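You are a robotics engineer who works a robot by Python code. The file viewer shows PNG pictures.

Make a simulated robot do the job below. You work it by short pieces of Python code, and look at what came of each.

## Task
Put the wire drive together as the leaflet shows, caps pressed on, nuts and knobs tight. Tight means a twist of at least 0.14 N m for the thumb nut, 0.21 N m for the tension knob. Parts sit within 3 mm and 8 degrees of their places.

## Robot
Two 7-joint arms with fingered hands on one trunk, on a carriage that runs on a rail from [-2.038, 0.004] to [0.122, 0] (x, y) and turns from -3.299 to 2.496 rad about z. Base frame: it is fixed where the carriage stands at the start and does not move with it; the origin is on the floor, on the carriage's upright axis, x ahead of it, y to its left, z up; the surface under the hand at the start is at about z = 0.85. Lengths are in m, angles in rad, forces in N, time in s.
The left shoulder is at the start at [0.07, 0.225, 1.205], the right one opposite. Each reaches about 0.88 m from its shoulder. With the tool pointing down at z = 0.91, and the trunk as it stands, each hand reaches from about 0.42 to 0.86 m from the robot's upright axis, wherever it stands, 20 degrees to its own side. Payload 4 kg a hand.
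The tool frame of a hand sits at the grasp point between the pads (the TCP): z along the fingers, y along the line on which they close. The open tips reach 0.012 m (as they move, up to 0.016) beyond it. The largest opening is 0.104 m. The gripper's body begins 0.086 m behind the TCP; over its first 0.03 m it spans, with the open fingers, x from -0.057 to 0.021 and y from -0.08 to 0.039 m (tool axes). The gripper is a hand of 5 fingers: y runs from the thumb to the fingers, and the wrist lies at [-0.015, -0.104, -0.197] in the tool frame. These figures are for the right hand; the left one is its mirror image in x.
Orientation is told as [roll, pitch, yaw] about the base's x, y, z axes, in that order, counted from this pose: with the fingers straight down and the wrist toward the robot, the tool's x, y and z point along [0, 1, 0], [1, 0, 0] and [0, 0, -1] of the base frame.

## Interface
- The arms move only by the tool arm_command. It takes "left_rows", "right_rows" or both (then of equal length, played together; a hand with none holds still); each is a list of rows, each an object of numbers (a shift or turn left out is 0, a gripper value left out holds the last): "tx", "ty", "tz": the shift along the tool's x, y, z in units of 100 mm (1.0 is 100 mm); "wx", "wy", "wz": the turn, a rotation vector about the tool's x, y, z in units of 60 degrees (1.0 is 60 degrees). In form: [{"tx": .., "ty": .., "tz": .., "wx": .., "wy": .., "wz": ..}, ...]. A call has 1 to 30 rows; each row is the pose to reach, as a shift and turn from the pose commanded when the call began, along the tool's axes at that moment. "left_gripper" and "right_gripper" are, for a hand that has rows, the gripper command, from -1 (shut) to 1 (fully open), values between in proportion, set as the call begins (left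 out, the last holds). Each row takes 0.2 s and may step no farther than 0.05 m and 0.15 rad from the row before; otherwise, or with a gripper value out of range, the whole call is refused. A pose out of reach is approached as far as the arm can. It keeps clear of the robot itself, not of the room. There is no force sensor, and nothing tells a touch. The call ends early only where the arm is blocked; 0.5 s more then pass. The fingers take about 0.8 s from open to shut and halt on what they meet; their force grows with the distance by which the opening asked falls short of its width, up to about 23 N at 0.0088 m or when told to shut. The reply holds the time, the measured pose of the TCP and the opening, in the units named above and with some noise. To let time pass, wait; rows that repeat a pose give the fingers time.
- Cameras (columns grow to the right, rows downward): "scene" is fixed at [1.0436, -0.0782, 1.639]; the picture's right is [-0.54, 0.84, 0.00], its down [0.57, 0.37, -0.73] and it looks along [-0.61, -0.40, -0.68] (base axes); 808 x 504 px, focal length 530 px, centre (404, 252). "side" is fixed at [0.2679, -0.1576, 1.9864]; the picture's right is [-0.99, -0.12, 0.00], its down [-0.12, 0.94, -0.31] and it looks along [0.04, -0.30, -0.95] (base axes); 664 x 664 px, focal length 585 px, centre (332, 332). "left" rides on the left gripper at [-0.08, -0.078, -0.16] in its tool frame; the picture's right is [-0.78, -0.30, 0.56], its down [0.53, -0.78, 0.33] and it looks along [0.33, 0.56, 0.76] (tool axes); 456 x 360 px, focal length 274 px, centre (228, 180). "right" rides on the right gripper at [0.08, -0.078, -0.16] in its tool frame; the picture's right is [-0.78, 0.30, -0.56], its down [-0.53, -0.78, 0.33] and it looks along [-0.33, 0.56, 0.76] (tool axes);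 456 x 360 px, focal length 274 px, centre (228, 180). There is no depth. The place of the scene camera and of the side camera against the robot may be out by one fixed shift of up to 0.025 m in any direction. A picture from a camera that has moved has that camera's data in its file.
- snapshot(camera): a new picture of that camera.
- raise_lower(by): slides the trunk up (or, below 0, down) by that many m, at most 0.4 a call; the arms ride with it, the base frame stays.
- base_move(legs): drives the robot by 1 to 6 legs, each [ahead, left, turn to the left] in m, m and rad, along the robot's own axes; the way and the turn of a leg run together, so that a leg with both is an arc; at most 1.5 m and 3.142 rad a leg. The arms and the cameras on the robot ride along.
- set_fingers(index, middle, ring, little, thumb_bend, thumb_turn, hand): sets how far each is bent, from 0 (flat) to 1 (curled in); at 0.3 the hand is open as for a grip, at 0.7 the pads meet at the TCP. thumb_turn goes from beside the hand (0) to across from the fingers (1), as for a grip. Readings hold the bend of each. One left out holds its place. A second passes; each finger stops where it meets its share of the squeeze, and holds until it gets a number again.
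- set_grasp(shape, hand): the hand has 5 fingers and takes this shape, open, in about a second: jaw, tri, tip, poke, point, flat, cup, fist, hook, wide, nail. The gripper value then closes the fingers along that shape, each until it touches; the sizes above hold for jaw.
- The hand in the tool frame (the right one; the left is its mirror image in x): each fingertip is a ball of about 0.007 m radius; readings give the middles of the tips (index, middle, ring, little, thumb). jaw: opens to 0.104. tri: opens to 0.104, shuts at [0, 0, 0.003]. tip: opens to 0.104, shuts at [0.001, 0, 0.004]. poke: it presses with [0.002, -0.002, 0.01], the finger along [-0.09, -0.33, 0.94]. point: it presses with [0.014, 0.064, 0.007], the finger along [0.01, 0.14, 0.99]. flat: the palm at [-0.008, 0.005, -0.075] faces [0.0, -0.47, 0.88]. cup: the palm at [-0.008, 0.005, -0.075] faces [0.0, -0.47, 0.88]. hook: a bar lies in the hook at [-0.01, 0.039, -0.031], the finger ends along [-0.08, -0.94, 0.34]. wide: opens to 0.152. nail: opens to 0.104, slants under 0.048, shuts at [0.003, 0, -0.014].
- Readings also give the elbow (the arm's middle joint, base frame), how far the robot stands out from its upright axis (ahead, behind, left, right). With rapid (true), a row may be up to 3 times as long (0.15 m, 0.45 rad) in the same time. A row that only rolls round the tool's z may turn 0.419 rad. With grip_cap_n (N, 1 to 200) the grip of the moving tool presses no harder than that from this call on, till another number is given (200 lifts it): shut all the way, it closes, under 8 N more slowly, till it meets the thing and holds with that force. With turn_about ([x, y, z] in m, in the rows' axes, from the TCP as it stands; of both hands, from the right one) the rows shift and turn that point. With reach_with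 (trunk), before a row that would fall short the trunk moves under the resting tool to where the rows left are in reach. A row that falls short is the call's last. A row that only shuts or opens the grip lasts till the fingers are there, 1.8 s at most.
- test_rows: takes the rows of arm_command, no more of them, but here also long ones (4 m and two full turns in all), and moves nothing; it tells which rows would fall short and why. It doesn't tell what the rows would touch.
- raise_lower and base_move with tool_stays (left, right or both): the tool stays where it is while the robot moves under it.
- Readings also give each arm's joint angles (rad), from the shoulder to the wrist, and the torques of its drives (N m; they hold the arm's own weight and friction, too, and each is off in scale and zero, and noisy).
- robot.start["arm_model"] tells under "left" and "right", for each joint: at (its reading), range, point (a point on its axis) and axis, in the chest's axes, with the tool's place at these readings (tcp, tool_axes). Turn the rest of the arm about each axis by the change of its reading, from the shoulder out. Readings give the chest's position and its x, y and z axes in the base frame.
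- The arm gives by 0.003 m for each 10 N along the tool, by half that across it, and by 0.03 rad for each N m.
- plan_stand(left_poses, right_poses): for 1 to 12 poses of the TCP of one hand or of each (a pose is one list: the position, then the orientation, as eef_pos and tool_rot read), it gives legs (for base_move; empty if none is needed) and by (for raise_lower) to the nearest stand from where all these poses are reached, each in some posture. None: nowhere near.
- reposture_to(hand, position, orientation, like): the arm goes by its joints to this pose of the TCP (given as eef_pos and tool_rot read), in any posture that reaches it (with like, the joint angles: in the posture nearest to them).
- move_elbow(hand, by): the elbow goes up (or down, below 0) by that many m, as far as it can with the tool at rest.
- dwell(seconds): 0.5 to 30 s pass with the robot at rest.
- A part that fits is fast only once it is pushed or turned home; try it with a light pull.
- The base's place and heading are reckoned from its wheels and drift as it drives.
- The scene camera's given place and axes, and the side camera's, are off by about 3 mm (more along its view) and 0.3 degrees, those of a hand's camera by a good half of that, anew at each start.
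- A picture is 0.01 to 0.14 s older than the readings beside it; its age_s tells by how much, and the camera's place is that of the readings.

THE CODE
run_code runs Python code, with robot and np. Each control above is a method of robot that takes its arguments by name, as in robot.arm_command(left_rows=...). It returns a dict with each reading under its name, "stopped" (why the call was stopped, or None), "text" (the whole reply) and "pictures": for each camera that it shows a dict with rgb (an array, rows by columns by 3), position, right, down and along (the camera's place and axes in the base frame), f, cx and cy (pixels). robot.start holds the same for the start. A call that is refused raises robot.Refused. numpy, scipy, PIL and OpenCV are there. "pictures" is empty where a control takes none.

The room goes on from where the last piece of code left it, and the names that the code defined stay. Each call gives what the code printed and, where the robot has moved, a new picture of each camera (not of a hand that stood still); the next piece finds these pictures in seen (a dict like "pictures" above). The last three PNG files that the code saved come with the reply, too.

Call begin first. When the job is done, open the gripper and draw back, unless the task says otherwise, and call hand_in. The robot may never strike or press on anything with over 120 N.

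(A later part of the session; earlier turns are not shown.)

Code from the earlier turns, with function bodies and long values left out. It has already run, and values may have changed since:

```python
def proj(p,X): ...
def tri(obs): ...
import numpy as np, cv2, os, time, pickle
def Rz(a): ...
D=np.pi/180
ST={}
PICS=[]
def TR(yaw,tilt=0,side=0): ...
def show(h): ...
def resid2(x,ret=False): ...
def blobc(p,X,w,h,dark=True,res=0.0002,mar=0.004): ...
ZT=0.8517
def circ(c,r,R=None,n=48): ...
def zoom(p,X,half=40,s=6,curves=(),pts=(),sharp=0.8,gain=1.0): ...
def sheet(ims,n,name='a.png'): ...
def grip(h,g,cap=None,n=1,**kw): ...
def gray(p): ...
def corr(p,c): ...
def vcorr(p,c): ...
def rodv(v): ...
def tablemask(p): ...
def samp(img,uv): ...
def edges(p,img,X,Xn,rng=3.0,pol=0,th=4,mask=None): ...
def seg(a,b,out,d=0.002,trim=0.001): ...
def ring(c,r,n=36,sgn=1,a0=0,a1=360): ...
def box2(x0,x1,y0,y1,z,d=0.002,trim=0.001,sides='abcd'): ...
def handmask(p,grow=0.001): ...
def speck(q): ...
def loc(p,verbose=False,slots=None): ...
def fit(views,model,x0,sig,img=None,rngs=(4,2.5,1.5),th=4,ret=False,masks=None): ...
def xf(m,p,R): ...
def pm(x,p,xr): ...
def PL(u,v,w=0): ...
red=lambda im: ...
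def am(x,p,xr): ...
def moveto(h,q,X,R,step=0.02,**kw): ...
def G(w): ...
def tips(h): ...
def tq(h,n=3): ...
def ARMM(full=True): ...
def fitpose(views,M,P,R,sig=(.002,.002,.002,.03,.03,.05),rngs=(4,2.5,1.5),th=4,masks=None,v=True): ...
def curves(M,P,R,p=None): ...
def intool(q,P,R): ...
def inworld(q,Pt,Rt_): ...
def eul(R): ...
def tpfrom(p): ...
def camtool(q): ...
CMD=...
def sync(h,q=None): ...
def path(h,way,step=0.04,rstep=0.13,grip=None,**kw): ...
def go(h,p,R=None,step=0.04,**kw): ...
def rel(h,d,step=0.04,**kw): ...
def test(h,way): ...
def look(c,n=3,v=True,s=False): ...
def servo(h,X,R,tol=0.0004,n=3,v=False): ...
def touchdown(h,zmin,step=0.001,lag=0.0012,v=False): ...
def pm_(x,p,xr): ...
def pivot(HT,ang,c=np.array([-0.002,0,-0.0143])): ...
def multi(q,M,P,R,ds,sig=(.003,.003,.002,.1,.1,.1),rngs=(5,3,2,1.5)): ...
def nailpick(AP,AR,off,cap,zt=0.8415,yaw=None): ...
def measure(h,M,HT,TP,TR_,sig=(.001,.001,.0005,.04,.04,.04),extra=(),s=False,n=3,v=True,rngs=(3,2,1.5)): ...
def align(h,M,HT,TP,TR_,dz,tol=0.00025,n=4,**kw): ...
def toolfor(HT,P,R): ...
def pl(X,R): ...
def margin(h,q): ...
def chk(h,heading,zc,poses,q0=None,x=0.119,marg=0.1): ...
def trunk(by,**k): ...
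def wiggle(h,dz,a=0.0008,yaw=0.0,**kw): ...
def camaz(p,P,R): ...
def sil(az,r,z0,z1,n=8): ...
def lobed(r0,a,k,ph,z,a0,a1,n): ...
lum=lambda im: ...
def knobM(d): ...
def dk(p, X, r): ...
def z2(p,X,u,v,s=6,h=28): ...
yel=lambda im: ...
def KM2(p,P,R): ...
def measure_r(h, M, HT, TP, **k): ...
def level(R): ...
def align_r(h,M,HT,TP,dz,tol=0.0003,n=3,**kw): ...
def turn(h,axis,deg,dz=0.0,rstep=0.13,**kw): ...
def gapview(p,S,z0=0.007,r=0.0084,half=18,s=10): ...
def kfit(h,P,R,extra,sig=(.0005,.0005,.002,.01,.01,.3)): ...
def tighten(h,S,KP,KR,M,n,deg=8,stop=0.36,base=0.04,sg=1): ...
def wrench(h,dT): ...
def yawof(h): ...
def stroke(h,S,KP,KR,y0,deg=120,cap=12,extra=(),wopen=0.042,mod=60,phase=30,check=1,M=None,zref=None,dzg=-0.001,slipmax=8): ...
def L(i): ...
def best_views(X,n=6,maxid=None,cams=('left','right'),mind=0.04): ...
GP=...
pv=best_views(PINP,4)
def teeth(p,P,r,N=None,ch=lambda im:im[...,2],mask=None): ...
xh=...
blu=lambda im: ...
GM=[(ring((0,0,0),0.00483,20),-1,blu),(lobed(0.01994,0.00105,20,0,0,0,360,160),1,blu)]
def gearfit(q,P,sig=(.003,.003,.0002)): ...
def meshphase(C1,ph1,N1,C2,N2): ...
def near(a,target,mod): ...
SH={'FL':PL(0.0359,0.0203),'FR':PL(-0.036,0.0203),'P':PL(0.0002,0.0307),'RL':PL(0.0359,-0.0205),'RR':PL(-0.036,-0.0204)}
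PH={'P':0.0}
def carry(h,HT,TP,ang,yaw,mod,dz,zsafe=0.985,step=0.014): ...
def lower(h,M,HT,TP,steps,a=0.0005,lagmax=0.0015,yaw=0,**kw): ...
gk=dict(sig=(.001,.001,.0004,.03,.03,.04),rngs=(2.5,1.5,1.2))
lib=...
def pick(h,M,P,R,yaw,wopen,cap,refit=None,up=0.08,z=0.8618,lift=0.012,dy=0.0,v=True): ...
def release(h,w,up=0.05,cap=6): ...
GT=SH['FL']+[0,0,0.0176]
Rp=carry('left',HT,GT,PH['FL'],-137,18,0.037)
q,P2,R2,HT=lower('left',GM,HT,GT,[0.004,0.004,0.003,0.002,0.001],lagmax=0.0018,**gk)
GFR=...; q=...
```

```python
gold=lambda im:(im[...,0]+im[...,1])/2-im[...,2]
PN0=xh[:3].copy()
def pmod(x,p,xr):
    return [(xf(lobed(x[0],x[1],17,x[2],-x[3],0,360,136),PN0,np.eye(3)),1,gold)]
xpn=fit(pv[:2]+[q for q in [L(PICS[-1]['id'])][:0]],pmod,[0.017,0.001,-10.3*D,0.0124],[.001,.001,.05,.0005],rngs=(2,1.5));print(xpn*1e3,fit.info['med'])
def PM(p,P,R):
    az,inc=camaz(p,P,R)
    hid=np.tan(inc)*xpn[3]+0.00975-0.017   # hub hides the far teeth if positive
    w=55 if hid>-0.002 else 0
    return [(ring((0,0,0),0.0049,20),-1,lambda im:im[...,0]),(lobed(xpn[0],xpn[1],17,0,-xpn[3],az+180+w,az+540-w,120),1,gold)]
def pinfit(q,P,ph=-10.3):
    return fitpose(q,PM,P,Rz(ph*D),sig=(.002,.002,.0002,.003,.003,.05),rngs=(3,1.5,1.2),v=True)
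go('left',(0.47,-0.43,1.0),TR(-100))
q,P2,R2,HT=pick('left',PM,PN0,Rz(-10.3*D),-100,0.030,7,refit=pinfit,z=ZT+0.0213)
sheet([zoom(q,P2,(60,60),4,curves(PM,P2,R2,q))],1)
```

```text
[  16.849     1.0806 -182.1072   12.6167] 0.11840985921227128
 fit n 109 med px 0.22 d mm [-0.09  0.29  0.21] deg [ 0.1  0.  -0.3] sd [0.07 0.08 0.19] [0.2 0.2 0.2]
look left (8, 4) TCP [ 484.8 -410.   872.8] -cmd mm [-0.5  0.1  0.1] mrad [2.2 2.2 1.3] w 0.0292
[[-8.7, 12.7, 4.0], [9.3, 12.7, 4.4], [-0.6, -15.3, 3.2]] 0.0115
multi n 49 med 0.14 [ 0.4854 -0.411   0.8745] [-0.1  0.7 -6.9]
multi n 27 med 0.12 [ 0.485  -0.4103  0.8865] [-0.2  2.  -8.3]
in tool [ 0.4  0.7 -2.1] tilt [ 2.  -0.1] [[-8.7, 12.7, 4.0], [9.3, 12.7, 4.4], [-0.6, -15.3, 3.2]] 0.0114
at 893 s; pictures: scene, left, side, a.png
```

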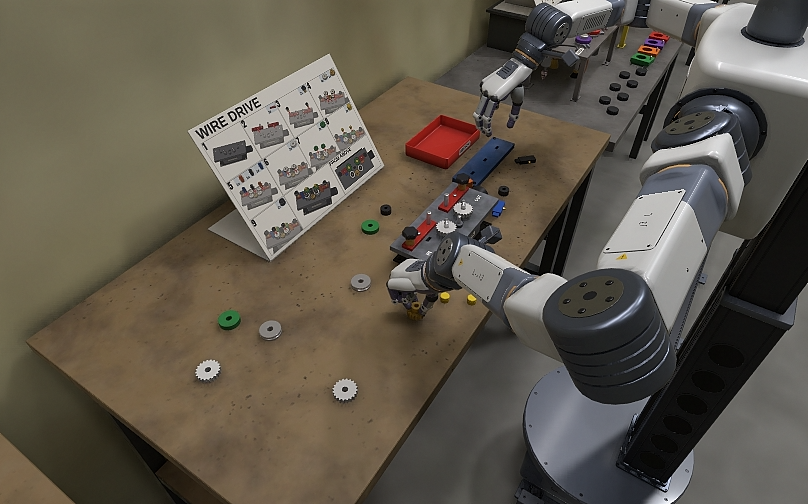

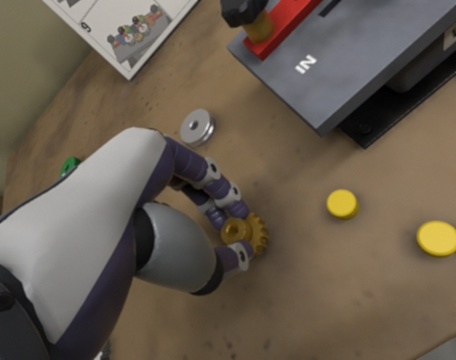

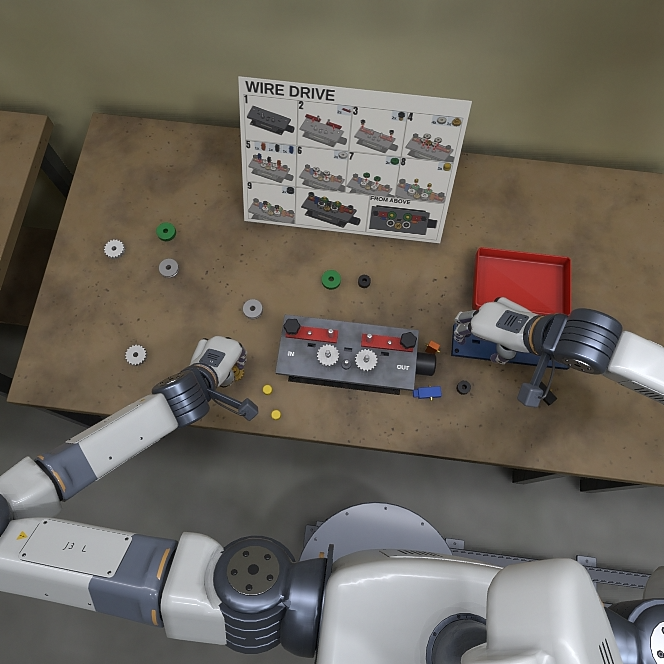

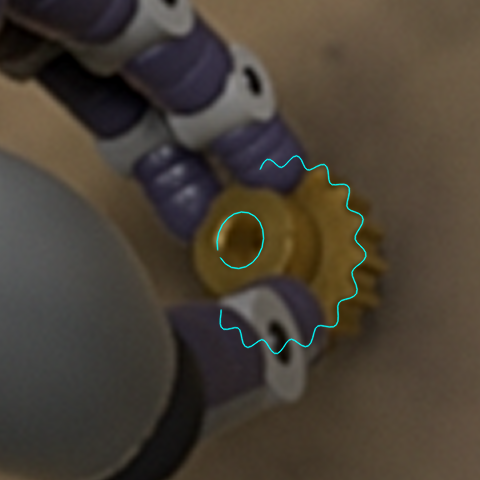

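```python
import inspect, glob
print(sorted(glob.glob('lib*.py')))
import re
src=''.join(open(f).read() for f in sorted(glob.glob('lib*.py'),key=lambda s:int(re.sub(r'\D','',s) or 0)))
def showsrc(*names):
    for n in names:
        m=list(re.finditer(r'^def '+n+r'\(.*?(?=^\S)',src+'\nX',re.S|re.M))
        print(m[-1].group(0) if m else '## no source '+n,end='')
showsrc('carry','lower','pick','release','wiggle','measure_r','align_r','level','PM','pinfit','GM','gearfit','teeth','meshphase','near','sil','camaz','ring','seg','box2','multi','stroke','tighten','turn')
print(gk)
```

```text
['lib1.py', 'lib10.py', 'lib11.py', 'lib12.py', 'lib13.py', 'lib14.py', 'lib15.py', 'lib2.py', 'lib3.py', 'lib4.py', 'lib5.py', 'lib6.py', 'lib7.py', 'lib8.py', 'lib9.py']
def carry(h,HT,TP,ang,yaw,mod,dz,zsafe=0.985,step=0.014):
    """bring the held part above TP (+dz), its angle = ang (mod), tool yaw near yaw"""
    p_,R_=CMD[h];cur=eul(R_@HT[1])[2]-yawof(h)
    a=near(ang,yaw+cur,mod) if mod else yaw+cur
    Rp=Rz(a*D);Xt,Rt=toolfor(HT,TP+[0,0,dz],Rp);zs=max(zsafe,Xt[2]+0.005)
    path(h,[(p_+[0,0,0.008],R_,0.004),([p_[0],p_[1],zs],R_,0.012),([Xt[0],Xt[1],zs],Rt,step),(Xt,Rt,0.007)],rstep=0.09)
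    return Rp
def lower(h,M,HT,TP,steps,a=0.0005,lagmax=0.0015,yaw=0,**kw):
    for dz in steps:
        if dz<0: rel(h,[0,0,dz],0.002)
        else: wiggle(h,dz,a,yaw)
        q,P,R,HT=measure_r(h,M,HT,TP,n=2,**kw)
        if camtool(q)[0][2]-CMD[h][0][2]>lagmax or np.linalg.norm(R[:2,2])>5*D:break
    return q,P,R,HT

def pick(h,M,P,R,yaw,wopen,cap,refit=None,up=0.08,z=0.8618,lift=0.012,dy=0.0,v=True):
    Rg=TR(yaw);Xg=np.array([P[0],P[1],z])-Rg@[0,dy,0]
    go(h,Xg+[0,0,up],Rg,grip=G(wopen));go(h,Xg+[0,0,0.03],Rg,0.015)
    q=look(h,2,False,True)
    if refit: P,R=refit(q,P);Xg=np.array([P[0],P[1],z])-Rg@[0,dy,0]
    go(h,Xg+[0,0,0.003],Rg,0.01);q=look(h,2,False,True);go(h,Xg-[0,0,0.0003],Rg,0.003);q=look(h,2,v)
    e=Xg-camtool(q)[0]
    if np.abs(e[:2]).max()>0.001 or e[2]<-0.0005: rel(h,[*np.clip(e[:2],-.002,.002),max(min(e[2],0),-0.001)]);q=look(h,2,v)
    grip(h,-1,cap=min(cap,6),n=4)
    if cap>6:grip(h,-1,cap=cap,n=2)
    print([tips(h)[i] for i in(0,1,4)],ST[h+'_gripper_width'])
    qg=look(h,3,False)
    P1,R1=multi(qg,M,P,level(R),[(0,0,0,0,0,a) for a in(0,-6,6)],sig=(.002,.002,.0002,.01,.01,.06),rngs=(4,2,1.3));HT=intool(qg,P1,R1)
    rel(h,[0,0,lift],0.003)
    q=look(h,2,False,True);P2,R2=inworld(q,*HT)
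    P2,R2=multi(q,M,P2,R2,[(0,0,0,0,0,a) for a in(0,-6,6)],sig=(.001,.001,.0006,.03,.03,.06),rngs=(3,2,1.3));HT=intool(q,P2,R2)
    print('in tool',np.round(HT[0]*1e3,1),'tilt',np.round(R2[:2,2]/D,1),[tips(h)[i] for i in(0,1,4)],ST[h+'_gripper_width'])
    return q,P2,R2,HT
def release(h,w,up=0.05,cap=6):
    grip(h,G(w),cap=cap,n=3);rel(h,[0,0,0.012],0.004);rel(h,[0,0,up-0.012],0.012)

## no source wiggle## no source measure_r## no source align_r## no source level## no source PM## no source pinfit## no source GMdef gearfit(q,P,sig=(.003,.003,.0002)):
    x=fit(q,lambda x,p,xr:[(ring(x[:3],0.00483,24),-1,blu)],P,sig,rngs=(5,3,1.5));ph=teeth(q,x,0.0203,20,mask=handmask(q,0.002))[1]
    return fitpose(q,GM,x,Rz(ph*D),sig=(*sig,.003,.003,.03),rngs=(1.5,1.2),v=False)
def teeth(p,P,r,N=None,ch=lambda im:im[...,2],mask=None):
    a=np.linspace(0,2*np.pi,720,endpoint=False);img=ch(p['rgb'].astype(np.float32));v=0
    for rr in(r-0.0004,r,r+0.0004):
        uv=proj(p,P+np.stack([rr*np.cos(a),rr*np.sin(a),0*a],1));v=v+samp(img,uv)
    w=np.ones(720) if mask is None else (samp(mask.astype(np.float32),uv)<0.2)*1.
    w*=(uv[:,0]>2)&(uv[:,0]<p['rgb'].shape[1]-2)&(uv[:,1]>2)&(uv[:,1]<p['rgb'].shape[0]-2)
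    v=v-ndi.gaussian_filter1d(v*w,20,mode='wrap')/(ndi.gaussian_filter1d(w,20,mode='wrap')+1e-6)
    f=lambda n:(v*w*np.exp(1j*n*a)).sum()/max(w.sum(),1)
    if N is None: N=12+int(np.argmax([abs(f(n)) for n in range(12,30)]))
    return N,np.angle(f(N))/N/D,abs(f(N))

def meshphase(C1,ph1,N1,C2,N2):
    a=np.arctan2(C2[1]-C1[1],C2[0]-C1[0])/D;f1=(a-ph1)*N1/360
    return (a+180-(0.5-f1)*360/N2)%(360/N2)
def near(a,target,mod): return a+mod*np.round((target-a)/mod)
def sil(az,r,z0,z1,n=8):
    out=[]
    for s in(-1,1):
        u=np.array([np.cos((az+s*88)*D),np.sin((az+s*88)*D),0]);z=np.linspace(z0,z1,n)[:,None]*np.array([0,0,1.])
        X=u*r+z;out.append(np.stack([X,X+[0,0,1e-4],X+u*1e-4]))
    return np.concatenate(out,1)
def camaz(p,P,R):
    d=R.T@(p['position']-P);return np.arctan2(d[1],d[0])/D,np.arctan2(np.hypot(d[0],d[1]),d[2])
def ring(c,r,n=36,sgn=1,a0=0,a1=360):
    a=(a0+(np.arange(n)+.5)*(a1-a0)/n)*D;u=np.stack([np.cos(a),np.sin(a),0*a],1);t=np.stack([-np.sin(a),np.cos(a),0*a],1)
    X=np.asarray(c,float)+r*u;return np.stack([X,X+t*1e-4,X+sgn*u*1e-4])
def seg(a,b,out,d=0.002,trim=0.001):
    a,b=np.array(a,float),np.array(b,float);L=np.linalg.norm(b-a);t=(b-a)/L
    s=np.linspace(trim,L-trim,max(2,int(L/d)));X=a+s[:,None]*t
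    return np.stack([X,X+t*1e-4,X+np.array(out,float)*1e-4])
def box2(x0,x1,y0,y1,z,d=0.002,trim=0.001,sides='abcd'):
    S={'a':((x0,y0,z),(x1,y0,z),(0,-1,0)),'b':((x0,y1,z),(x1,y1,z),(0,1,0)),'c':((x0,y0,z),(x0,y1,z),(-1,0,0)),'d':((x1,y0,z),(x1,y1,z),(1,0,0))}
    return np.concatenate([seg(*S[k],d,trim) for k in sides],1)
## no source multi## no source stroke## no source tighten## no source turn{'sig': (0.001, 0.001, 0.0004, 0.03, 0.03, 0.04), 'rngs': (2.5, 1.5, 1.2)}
at 893 s; pictures: none, as the robot has not moved
```

```python
showsrc('zoom','sheet','top','grid','circ','proj','onz','tri','best_views','L','avg','snap','edges','handmask','TR','trunk','grip','show','upd','chk','wrench','gapview','lobed','mkrows','PL')
```

```text
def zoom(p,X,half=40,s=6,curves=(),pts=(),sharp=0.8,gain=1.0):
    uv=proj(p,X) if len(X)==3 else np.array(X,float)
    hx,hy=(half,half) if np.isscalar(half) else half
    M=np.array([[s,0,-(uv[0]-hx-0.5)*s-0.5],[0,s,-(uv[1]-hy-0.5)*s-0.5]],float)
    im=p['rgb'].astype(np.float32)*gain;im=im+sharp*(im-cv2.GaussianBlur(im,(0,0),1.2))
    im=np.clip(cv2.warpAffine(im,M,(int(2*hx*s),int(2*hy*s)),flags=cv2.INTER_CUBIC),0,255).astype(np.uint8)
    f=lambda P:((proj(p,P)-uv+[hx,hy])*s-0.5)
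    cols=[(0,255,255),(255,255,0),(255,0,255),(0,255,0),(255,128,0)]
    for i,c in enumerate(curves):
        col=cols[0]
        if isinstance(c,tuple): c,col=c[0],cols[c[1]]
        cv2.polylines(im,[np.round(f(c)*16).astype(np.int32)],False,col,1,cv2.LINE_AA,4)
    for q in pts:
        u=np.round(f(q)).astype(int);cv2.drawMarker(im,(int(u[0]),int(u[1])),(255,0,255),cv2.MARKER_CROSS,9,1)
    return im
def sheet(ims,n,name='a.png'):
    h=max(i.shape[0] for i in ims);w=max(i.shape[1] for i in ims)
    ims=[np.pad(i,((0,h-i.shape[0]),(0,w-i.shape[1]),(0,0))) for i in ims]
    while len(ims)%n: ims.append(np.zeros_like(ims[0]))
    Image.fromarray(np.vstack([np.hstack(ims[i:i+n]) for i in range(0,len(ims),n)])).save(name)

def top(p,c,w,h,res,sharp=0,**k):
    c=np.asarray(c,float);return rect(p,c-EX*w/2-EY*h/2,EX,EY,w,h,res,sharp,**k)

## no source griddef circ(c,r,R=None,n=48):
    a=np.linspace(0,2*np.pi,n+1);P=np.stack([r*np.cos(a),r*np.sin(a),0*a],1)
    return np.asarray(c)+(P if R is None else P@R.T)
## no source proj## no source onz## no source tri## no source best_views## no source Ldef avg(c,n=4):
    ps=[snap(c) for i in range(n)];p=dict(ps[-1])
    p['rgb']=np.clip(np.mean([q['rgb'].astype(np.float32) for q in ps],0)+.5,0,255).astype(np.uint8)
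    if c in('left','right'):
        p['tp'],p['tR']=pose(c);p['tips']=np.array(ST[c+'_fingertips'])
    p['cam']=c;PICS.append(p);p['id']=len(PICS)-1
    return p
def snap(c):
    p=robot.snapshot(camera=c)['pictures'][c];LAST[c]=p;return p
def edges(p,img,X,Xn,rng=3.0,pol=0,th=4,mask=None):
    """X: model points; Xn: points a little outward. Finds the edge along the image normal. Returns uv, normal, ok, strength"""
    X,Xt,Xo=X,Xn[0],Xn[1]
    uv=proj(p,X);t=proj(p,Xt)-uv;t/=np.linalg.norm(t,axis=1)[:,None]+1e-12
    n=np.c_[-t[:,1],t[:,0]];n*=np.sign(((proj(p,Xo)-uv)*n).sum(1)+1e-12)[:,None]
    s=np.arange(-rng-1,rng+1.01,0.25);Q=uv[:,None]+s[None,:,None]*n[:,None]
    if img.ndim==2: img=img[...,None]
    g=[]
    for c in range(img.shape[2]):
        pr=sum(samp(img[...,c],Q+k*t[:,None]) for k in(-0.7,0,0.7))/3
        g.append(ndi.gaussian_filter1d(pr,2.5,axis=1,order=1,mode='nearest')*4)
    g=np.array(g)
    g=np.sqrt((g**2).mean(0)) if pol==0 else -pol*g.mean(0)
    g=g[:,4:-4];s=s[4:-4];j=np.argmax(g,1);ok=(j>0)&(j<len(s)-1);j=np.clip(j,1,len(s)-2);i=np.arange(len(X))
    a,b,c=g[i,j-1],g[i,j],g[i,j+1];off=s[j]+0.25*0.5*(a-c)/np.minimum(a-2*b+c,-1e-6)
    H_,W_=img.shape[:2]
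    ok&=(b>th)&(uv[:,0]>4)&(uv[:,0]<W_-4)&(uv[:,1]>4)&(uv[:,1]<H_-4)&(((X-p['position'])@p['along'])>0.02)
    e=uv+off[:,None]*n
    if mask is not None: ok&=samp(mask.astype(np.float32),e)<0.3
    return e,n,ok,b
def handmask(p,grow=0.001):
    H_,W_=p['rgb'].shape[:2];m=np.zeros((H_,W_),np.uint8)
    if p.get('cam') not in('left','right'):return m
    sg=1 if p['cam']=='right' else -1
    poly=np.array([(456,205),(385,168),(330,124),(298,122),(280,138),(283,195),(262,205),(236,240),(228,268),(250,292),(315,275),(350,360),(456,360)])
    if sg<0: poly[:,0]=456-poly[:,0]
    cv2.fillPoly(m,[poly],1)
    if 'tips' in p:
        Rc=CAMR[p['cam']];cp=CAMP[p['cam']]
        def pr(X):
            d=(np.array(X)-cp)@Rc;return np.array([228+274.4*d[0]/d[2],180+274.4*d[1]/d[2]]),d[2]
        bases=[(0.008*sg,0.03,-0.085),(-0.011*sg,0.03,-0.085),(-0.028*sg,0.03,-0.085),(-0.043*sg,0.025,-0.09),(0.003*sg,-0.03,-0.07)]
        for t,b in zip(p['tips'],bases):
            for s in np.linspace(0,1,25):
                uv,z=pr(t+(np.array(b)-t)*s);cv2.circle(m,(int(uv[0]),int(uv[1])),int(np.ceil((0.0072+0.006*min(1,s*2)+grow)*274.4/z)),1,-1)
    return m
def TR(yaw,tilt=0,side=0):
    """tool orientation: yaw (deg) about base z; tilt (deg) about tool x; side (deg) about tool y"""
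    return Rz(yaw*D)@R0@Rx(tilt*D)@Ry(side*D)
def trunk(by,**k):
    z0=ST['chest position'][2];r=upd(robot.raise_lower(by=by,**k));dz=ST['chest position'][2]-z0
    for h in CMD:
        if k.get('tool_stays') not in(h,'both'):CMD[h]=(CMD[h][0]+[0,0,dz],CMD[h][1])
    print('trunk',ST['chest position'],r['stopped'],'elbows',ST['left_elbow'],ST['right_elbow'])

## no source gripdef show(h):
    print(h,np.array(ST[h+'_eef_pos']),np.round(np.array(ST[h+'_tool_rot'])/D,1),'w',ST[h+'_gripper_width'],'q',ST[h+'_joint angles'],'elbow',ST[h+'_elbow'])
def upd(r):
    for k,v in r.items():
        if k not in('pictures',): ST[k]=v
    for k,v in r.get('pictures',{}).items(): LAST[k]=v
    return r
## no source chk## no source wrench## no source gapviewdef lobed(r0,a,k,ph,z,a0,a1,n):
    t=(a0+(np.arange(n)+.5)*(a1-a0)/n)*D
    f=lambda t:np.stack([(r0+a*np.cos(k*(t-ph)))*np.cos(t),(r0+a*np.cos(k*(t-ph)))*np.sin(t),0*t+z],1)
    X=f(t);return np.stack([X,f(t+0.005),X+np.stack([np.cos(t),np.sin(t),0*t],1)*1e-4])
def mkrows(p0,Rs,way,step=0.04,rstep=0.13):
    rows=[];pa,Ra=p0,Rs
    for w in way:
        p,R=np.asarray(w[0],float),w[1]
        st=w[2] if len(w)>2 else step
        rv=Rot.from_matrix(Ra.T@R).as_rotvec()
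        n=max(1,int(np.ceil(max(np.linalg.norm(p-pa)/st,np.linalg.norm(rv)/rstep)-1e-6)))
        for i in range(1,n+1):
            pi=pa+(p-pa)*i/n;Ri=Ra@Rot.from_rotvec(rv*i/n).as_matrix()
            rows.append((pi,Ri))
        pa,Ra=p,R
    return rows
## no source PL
at 893 s; pictures: none, as the robot has not moved
```

```python
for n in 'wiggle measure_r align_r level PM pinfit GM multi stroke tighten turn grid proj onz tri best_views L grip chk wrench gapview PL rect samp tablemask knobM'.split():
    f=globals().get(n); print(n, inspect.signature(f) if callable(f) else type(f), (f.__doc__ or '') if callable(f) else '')
show('left');show('right');print(CMD['left'][0],yawof('left'),HT[0],eul(CMD['left'][1]@HT[1]))
PT=SH['P']+[0,0,0.030];print(PT,SH)
for yw in(-80,-90,-100,-110):
    print(yw,test('left',[([PT[0],PT[1],0.985],TR(yw)),(PT,TR(yw))])[:200])
```

```text
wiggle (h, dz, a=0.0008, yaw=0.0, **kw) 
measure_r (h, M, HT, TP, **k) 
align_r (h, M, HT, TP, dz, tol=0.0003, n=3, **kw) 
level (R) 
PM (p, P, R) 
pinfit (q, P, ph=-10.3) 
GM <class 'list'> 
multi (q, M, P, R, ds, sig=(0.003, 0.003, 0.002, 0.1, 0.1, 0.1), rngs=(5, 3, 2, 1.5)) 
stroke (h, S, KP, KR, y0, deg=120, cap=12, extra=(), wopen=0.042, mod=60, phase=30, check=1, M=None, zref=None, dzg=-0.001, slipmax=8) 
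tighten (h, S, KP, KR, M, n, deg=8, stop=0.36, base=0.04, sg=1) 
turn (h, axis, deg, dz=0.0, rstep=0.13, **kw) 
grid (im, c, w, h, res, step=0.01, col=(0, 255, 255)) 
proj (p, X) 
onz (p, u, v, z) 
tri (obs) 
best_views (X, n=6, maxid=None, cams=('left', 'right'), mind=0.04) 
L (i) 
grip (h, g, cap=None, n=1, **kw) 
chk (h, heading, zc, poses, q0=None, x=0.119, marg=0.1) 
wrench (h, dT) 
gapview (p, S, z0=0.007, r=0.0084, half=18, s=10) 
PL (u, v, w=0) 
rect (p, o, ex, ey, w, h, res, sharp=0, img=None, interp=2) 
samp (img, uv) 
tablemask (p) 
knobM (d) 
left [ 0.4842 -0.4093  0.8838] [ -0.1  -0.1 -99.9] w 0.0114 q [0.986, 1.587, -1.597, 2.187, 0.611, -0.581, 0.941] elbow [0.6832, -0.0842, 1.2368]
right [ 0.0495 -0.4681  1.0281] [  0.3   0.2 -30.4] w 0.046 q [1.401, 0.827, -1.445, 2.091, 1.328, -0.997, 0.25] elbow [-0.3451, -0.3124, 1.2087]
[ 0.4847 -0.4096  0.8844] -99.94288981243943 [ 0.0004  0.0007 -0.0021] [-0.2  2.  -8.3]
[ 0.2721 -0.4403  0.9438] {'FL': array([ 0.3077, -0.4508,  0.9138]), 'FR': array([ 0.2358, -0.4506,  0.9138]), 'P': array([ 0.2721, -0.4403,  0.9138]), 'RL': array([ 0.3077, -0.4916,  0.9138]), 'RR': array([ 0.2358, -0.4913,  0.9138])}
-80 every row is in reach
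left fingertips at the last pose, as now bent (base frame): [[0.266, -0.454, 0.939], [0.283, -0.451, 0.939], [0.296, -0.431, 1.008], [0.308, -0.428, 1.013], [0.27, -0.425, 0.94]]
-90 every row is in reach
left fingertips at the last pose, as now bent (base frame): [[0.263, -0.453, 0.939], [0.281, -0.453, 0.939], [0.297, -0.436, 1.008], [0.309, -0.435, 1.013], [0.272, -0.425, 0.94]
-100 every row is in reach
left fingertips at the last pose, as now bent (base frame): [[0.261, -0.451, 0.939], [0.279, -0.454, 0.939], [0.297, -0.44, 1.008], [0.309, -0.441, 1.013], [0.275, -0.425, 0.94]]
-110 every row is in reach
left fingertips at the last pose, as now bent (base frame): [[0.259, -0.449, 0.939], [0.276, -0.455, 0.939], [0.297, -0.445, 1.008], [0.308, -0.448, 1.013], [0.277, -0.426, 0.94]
at 893 s; pictures: scene, side
```

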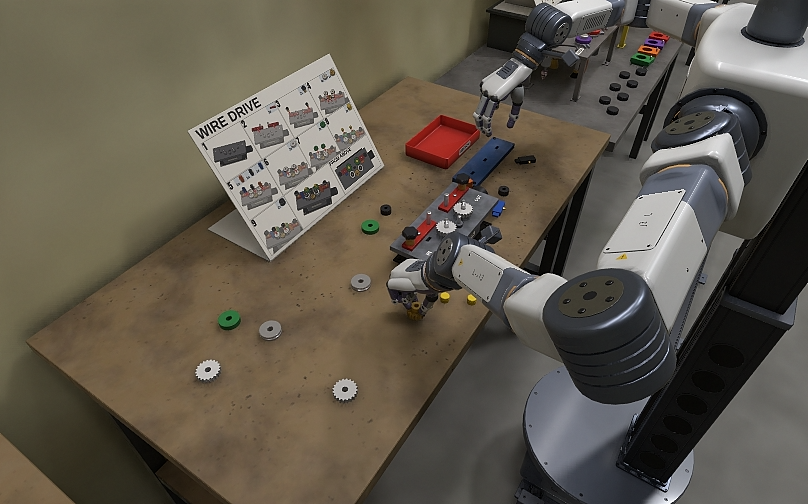

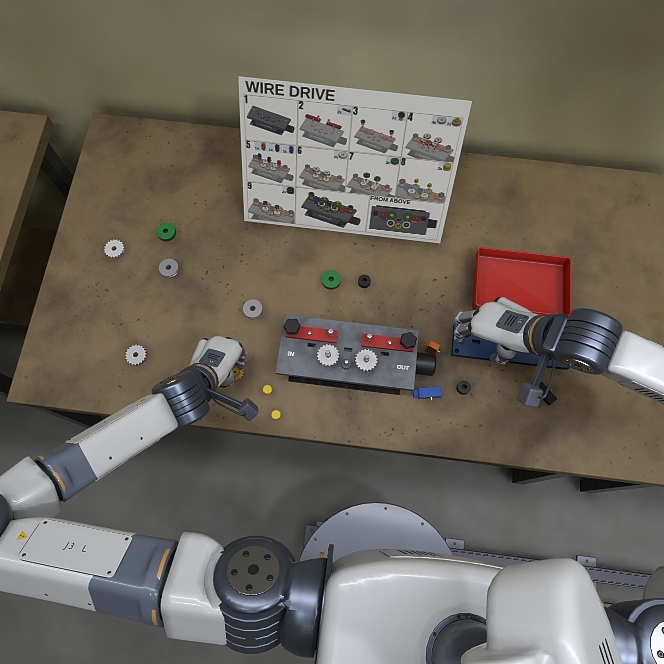

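```python
h='left'
Rp=carry(h,HT,PT,0,-90,360/17,0.038)
print(eul(Rp),yawof(h))
go('right',(0.14,-0.52,1.03),TR(-12,-24))
ql=look(h,3,True,True);qr=look('right',3,True,True)
P,R=inworld(ql,*HT)
P1,R1=multi([ql,qr],PM,P,R,[(0,0,0,0,0,a) for a in(0,-6,6)],sig=(.001,.001,.0008,.03,.03,.06),rngs=(3,2,1.3))
print(np.round((P1-PT)*1e3,2),eul(R1))
sheet([zoom(p,P1+[0,0,-0.015],60,5,curves=c) for p in(ql,qr) for c in((),curves(PM,P1,R1,p))],2)
```

```text
[0. 0. 0.] -91.60499233544562
look left (21, 83) TCP [ 272.2 -440.2  977.5] -cmd mm [ 0.5 -0.6 -2.1] mrad [ 0.6 -3.5  1. ] w 0.0114
look right (45, 99) TCP [ 142.2 -519.1 1028.5] -cmd mm [ 2.2  0.9 -1.5] mrad [-0.8 -2.1 -9.3] w 0.046
multi n 68 med 0.34 [ 0.2718 -0.4396  0.9785] [-3.5  8.   3.8]
[-0.32  0.71 34.71] [-3.5  8.   3.8]
at 900 s; pictures: scene, right, left, side, a.png
```

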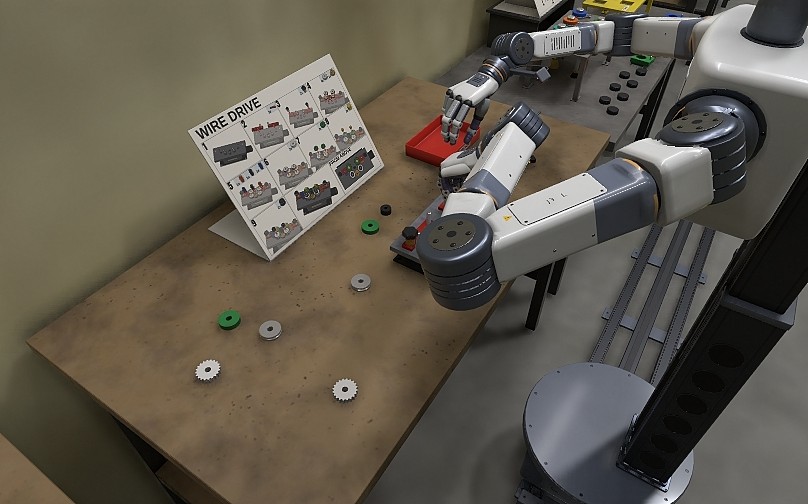

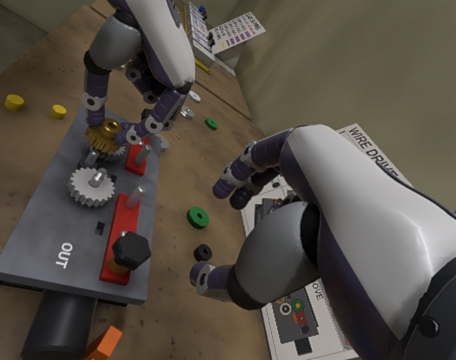

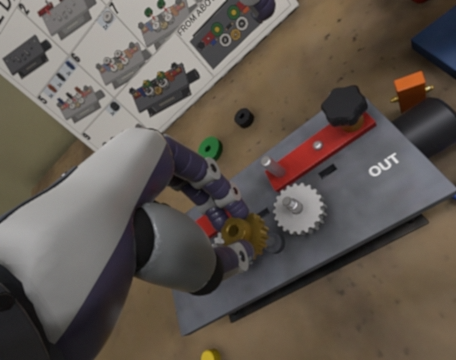

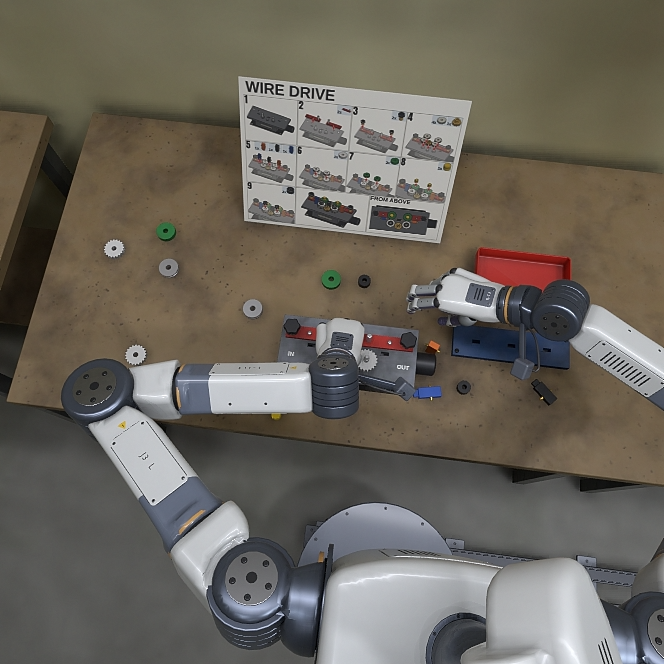

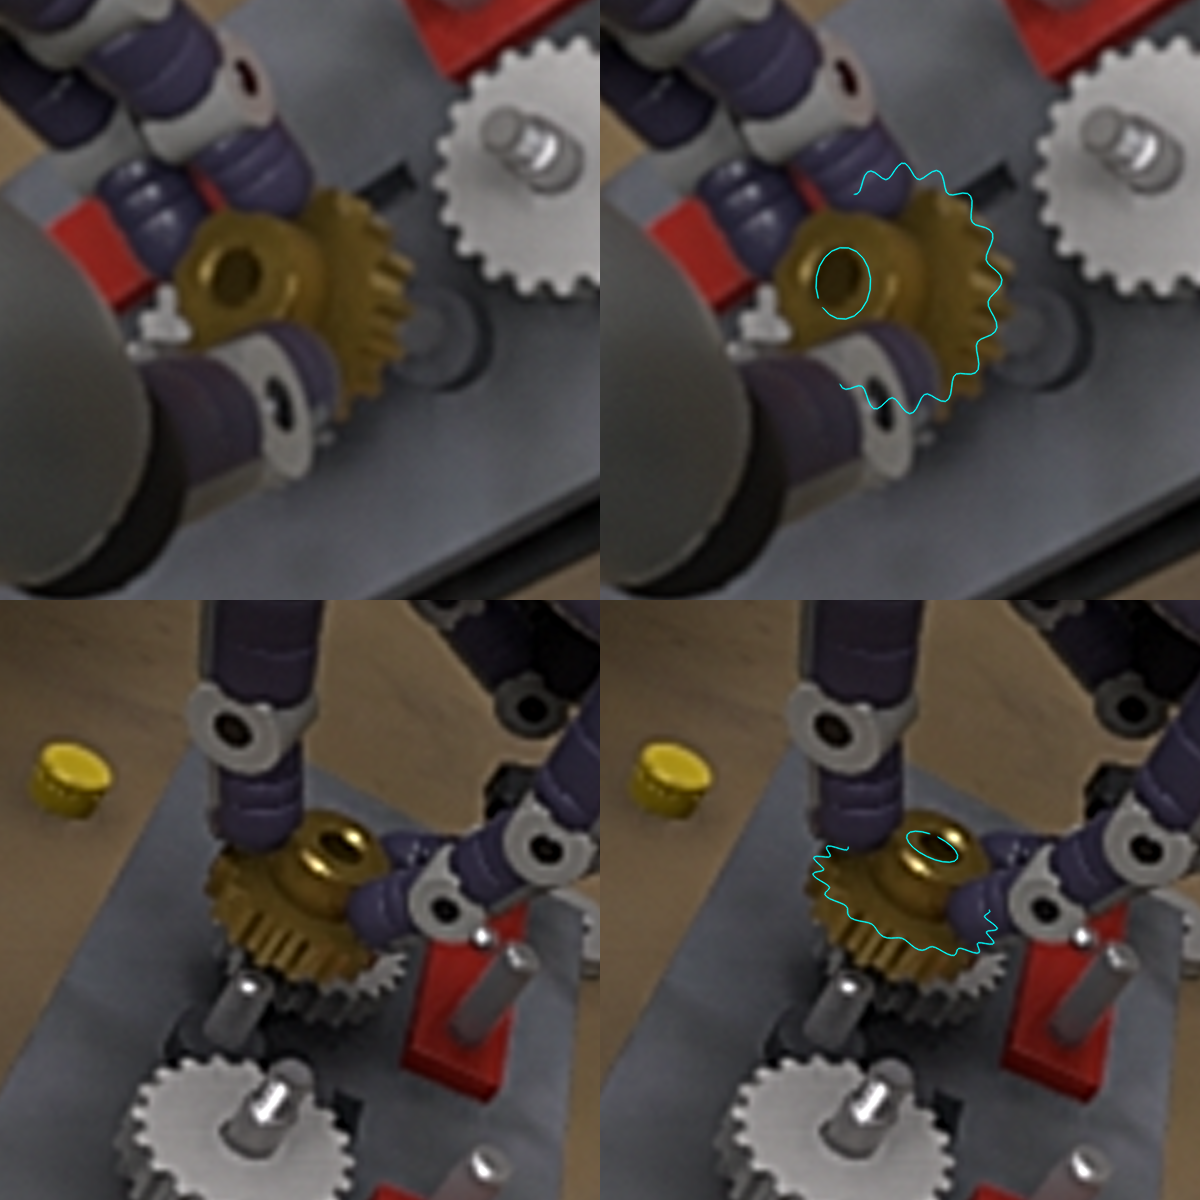

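```python
c0=P1+[0,0,-0.015]
ul=proj(ql,c0)+np.array([-63,-24])/5;ur=proj(qr,c0)+np.array([41,-52])/5
try: print(tri([(ql,*ul),(qr,*ur)]))
except Exception as e: print(e, tri([(ql,ul),(qr,ur)]))
for m,pol,ch in PM(ql,P1,R1): print(m.shape,pol,np.round(np.linalg.norm(m[0][:,:2],axis=1).min(),4),np.round(np.linalg.norm(m[0][:,:2],axis=1).max(),4),m[0][:,2].min())
print(tips('left'))
sheet([zoom(p,c0,36,12) for p in(ql,qr)],2)
```

```text
(array([ 0.2721, -0.4409,  0.9788]), [0.0001, 0.0001])
(3, 20, 3) -1 0.0049 0.0049 0.0
(3, 120, 3) 1 0.0158 0.0179 -0.012616652582368175
[[-8.7, 12.7, 4.0], [9.3, 12.7, 4.4], [25.5, -4.0, -65.2], [37.1, -4.9, -70.0], [-0.6, -15.3, 3.2]]
at 900 s; pictures: a.png
```

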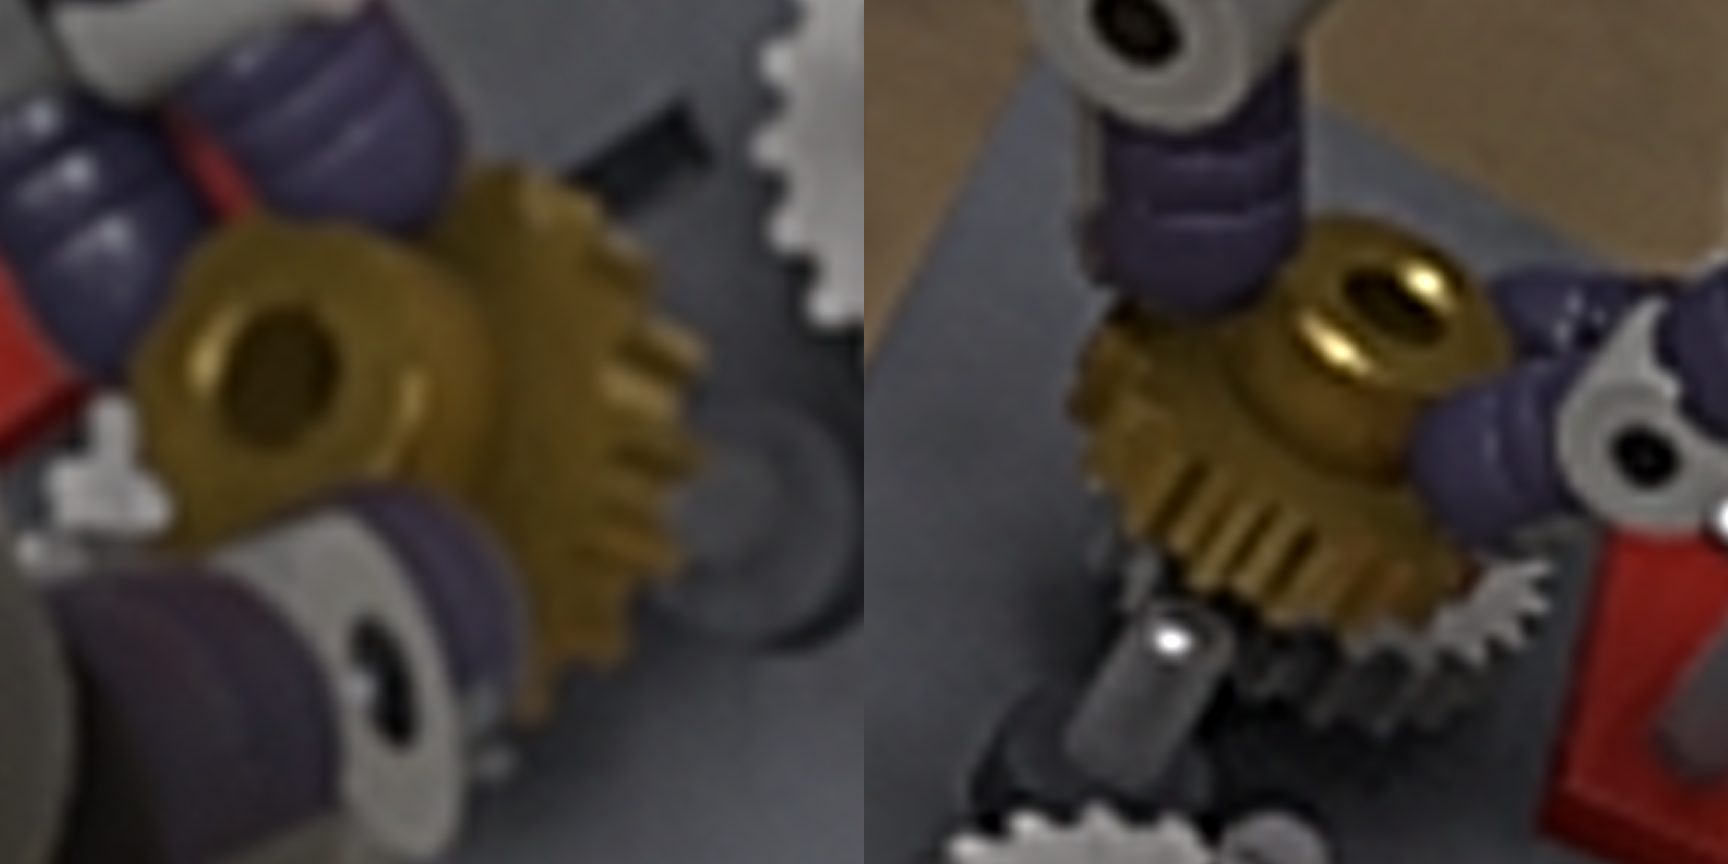

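```python
lib='''
def poly_gear(r0,a,k,n=136,sq=1.0):
    t=np.arange(n)*2*np.pi/n;r=r0+a*np.clip(sq*np.cos(k*t),-1,1);return np.stack([r*np.cos(t),r*np.sin(t)],1)
def poly_circ(r,n=48,c=(0,0)):
    t=np.arange(n)*2*np.pi/n;return np.stack([c[0]+r*np.cos(t),c[1]+r*np.sin(t)],1)
def poly_box(x0,x1,y0,y1,d=0.0015):
    C=np.array([(x0,y0),(x1,y0),(x1,y1),(x0,y1)]);o=[]
    for i in range(4):
        a,b=C[i],C[(i+1)%4];n=max(2,int(np.linalg.norm(b-a)/d));o+=[a+(b-a)*(j/n) for j in range(n)]
    return np.array(o)
def ext(poly,z0,z1,Rl=None,o=(0,0,0)):
    A=np.c_[poly,np.full(len(poly),z0)];B=np.c_[poly,np.full(len(poly),z1)]
    if Rl is not None:A,B=A@Rl.T,B@Rl.T
    return A+o,B+o
def rend(p,S,P,R,s=8):
    U=[(proj(p,A@R.T+P),proj(p,B@R.T+P)) for A,B in S];al=np.concatenate([np.r_[a,b] for a,b in U])
    lo=al.min(0)-3;sz=np.minimum(np.ceil((al.max(0)+3-lo)*s).astype(int),3000);m=np.zeros((sz[1],sz[0]),np.uint8)
    f=lambda u:np.round((u-lo)*s*8).astype(np.int32)
    for a,b in U:
        a,b=f(a),f(b);cv2.fillPoly(m,[a],1,8,3);cv2.fillPoly(m,[b],1,8,3)
        for i in range(len(a)):cv2.fillConvexPoly(m,np.array([a[i-1],a[i],b[i],b[i-1]]),1,8,3)
    return m,lo,s
def silpts(p,S,P,R,dz=0.0015):
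    m,lo,s=rend(p,S,P,R);mf=m.astype(np.float32);C=[]
    for A,B in S:
        for Q in(A,B):
            Qn=np.roll(Q,-1,0);t=Qn-Q;C.append(((Q+Qn)/2,t))
        ax=B[0]-A[0];n=max(1,int(np.linalg.norm(ax)/dz))
        e=np.roll(A,-1,0)-A;N=np.cross(e,ax);v=(R.T@(p['position']-P))-A;sg=np.sign((N*v).sum(1))
        for i in np.nonzero(sg!=np.roll(sg,1))[0]:
            X=A[i]+ax*((np.arange(n)+.5)/n)[:,None];C.append((X,np.tile(ax,(n,1))))
    X=np.concatenate([c[0] for c in C]);t=np.concatenate([c[1] for c in C]);t=t/np.linalg.norm(t,axis=1)[:,None]
    v=(R.T@(p['position']-P))-X;o=np.cross(t,v);o/=np.linalg.norm(o,axis=1)[:,None]+1e-12
    uv=proj(p,X@R.T+P);n=proj(p,(X+o*1e-4)@R.T+P)-uv;n/=np.linalg.norm(n,axis=1)[:,None]+1e-12
    a=samp(mf,(uv+0.35*n-lo)*s);b=samp(mf,(uv-0.35*n-lo)*s);ok=np.abs(a-b)>0.7;o*=np.sign(b-a)[:,None]
    return np.stack([X,X+t*1e-4,X+o*1e-4])[:,ok]
def silM(S,ch,more=None):
    cache={}
    def M(p,P,R):
        k=(id(p),P.tobytes(),R.tobytes())
        if k not in cache:
            if len(cache)>20:cache.clear()
            cache[k]=[(silpts(p,S,P,R),1,ch)]+([] if more is None else (more(p,P,R) if callable(more) else more))
        return cache[k]
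    return M
def dots(p,M,P,R,X=None,half=36,s=12,gain=1.0):
    X=P if X is None else X;im=zoom(p,X,half,s,gain=gain);hx,hy=(half,half) if np.isscalar(half) else half
    uv=proj(p,X)
    for c in curves(M,P,R,p):
        for u in (proj(p,c)-uv+[hx,hy])*s-0.5:cv2.circle(im,(int(round(u[0])),int(round(u[1]))),1,(0,255,255),-1)
    return im
def yel(im): return (0.5*(im[...,0]+im[...,1])-im[...,2])/(im.sum(-1)/3+15)*80
'''
open('lib16.py','w').write(lib);exec(lib)
PS=[ext(poly_gear(0.01685,0.00125,17,sq=1.3),-0.0224,-0.0126),ext(poly_circ(0.00975),-0.0126,-0.0004)]
PM2=silM(PS,yel,[(ring((0,0,0),0.0045,20),-1,lambda im:im[...,0])])
Pa,Ra=multi([ql,qr],PM2,np.array([0.2721,-0.4409,0.9788]),np.eye(3),[(0,0,0,a,b,c) for a in(0,5) for b in(0,) for c in(0,7,-7)],sig=(.001,.001,.001,.1,.1,.1),rngs=(3,2,1.3))
print(np.round((Pa-PT)*1e3,2),eul(Ra))
sheet([dots(p,PM2,Pa,Ra,c0) for p in(ql,qr)],2)
```

```text
multi n 150 med 0.32 [ 0.273  -0.4411  0.9785] [-2.4 -3.5 -2.5]
[ 0.88 -0.81 34.75] [-2.4 -3.5 -2.5]
at 900 s; pictures: a.png
```

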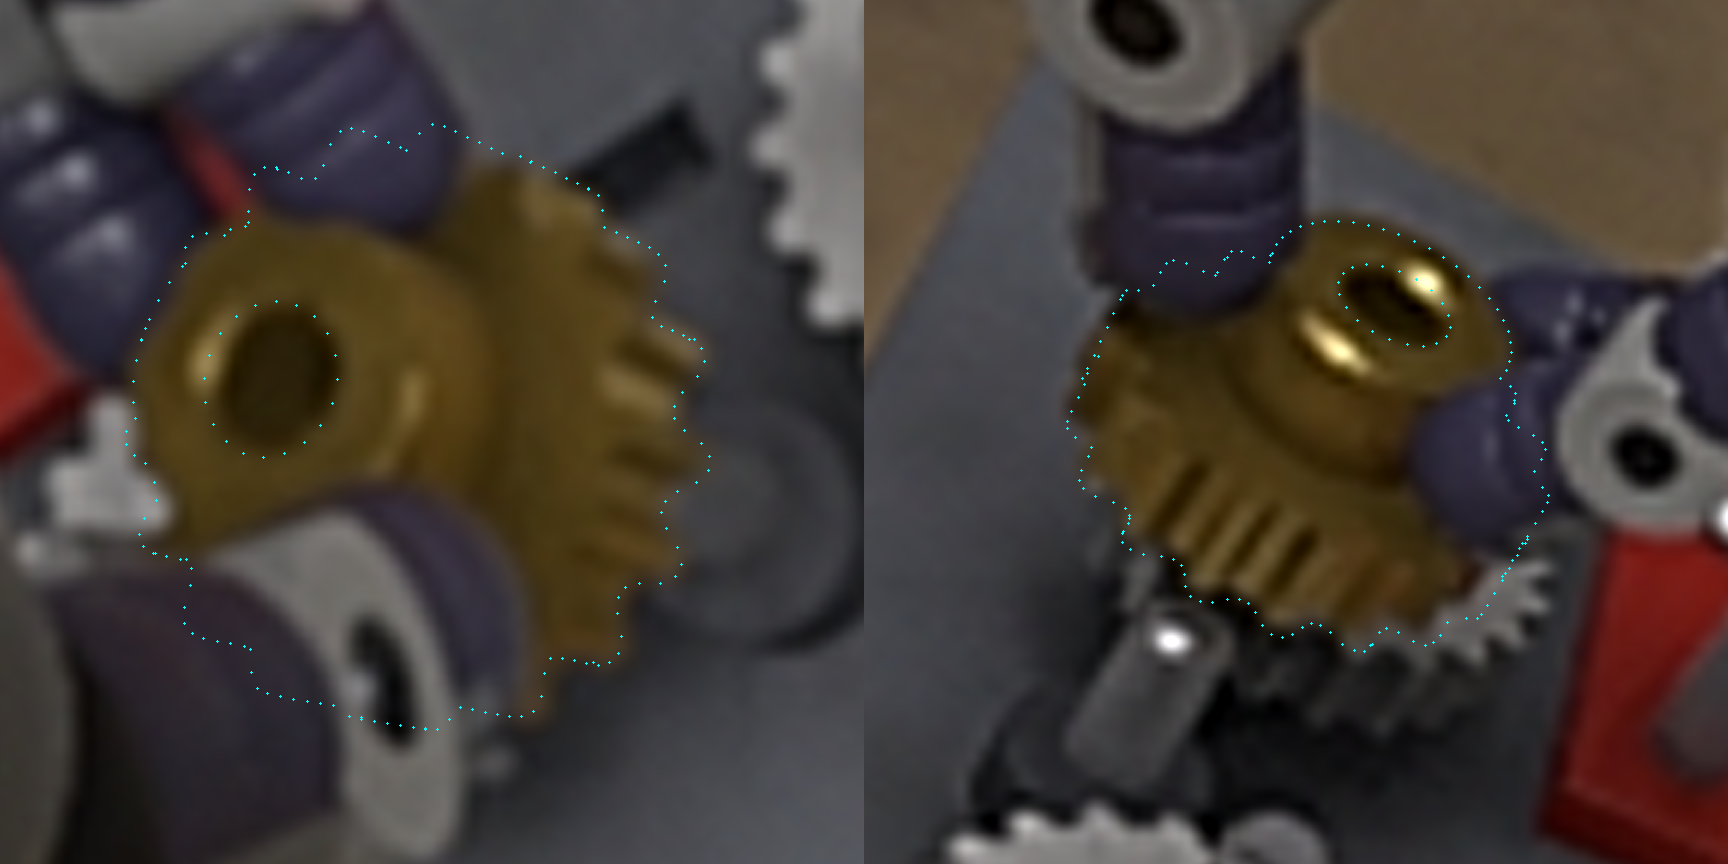

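```python
X0=np.array([0.485,-0.410,ZT+0.0224])
print(len(PICS),[(p['id'],p['cam'],np.round(p['tp'],3).tolist()) for p in PICS[-14:] if 'tp' in p])
ids=best_views(X0,8,maxid=len(PICS)-12);print(ids if not isinstance(ids[0],dict) else [i['id'] for i in ids])
vs=[L(i) if not isinstance(i,dict) else i for i in ids]
sheet([zoom(p,X0-[0,0,0.012],36,6) for p in vs],4)
```

```text
499 [(485, 'left', [0.306, -0.45, 0.944]), (486, 'left', [0.307, -0.45, 0.94]), (487, 'left', [0.307, -0.452, 0.935]), (488, 'left', [0.306, -0.452, 0.932]), (489, 'left', [0.307, -0.451, 0.932]), (490, 'left', [0.307, -0.451, 0.932]), (491, 'left', [0.306, -0.45, 0.988]), (492, 'left', [0.485, -0.412, 0.902]), (493, 'left', [0.484, -0.41, 0.876]), (494, 'left', [0.485, -0.41, 0.871]), (495, 'left', [0.485, -0.41, 0.871]), (496, 'left', [0.484, -0.409, 0.884]), (497, 'left', [0.271, -0.439, 0.978]), (498, 'right', [0.142, -0.519, 1.027])]
[99, 81, 58, 84, 442, 124, 13, 461]
at 900 s; pictures: a.png
```

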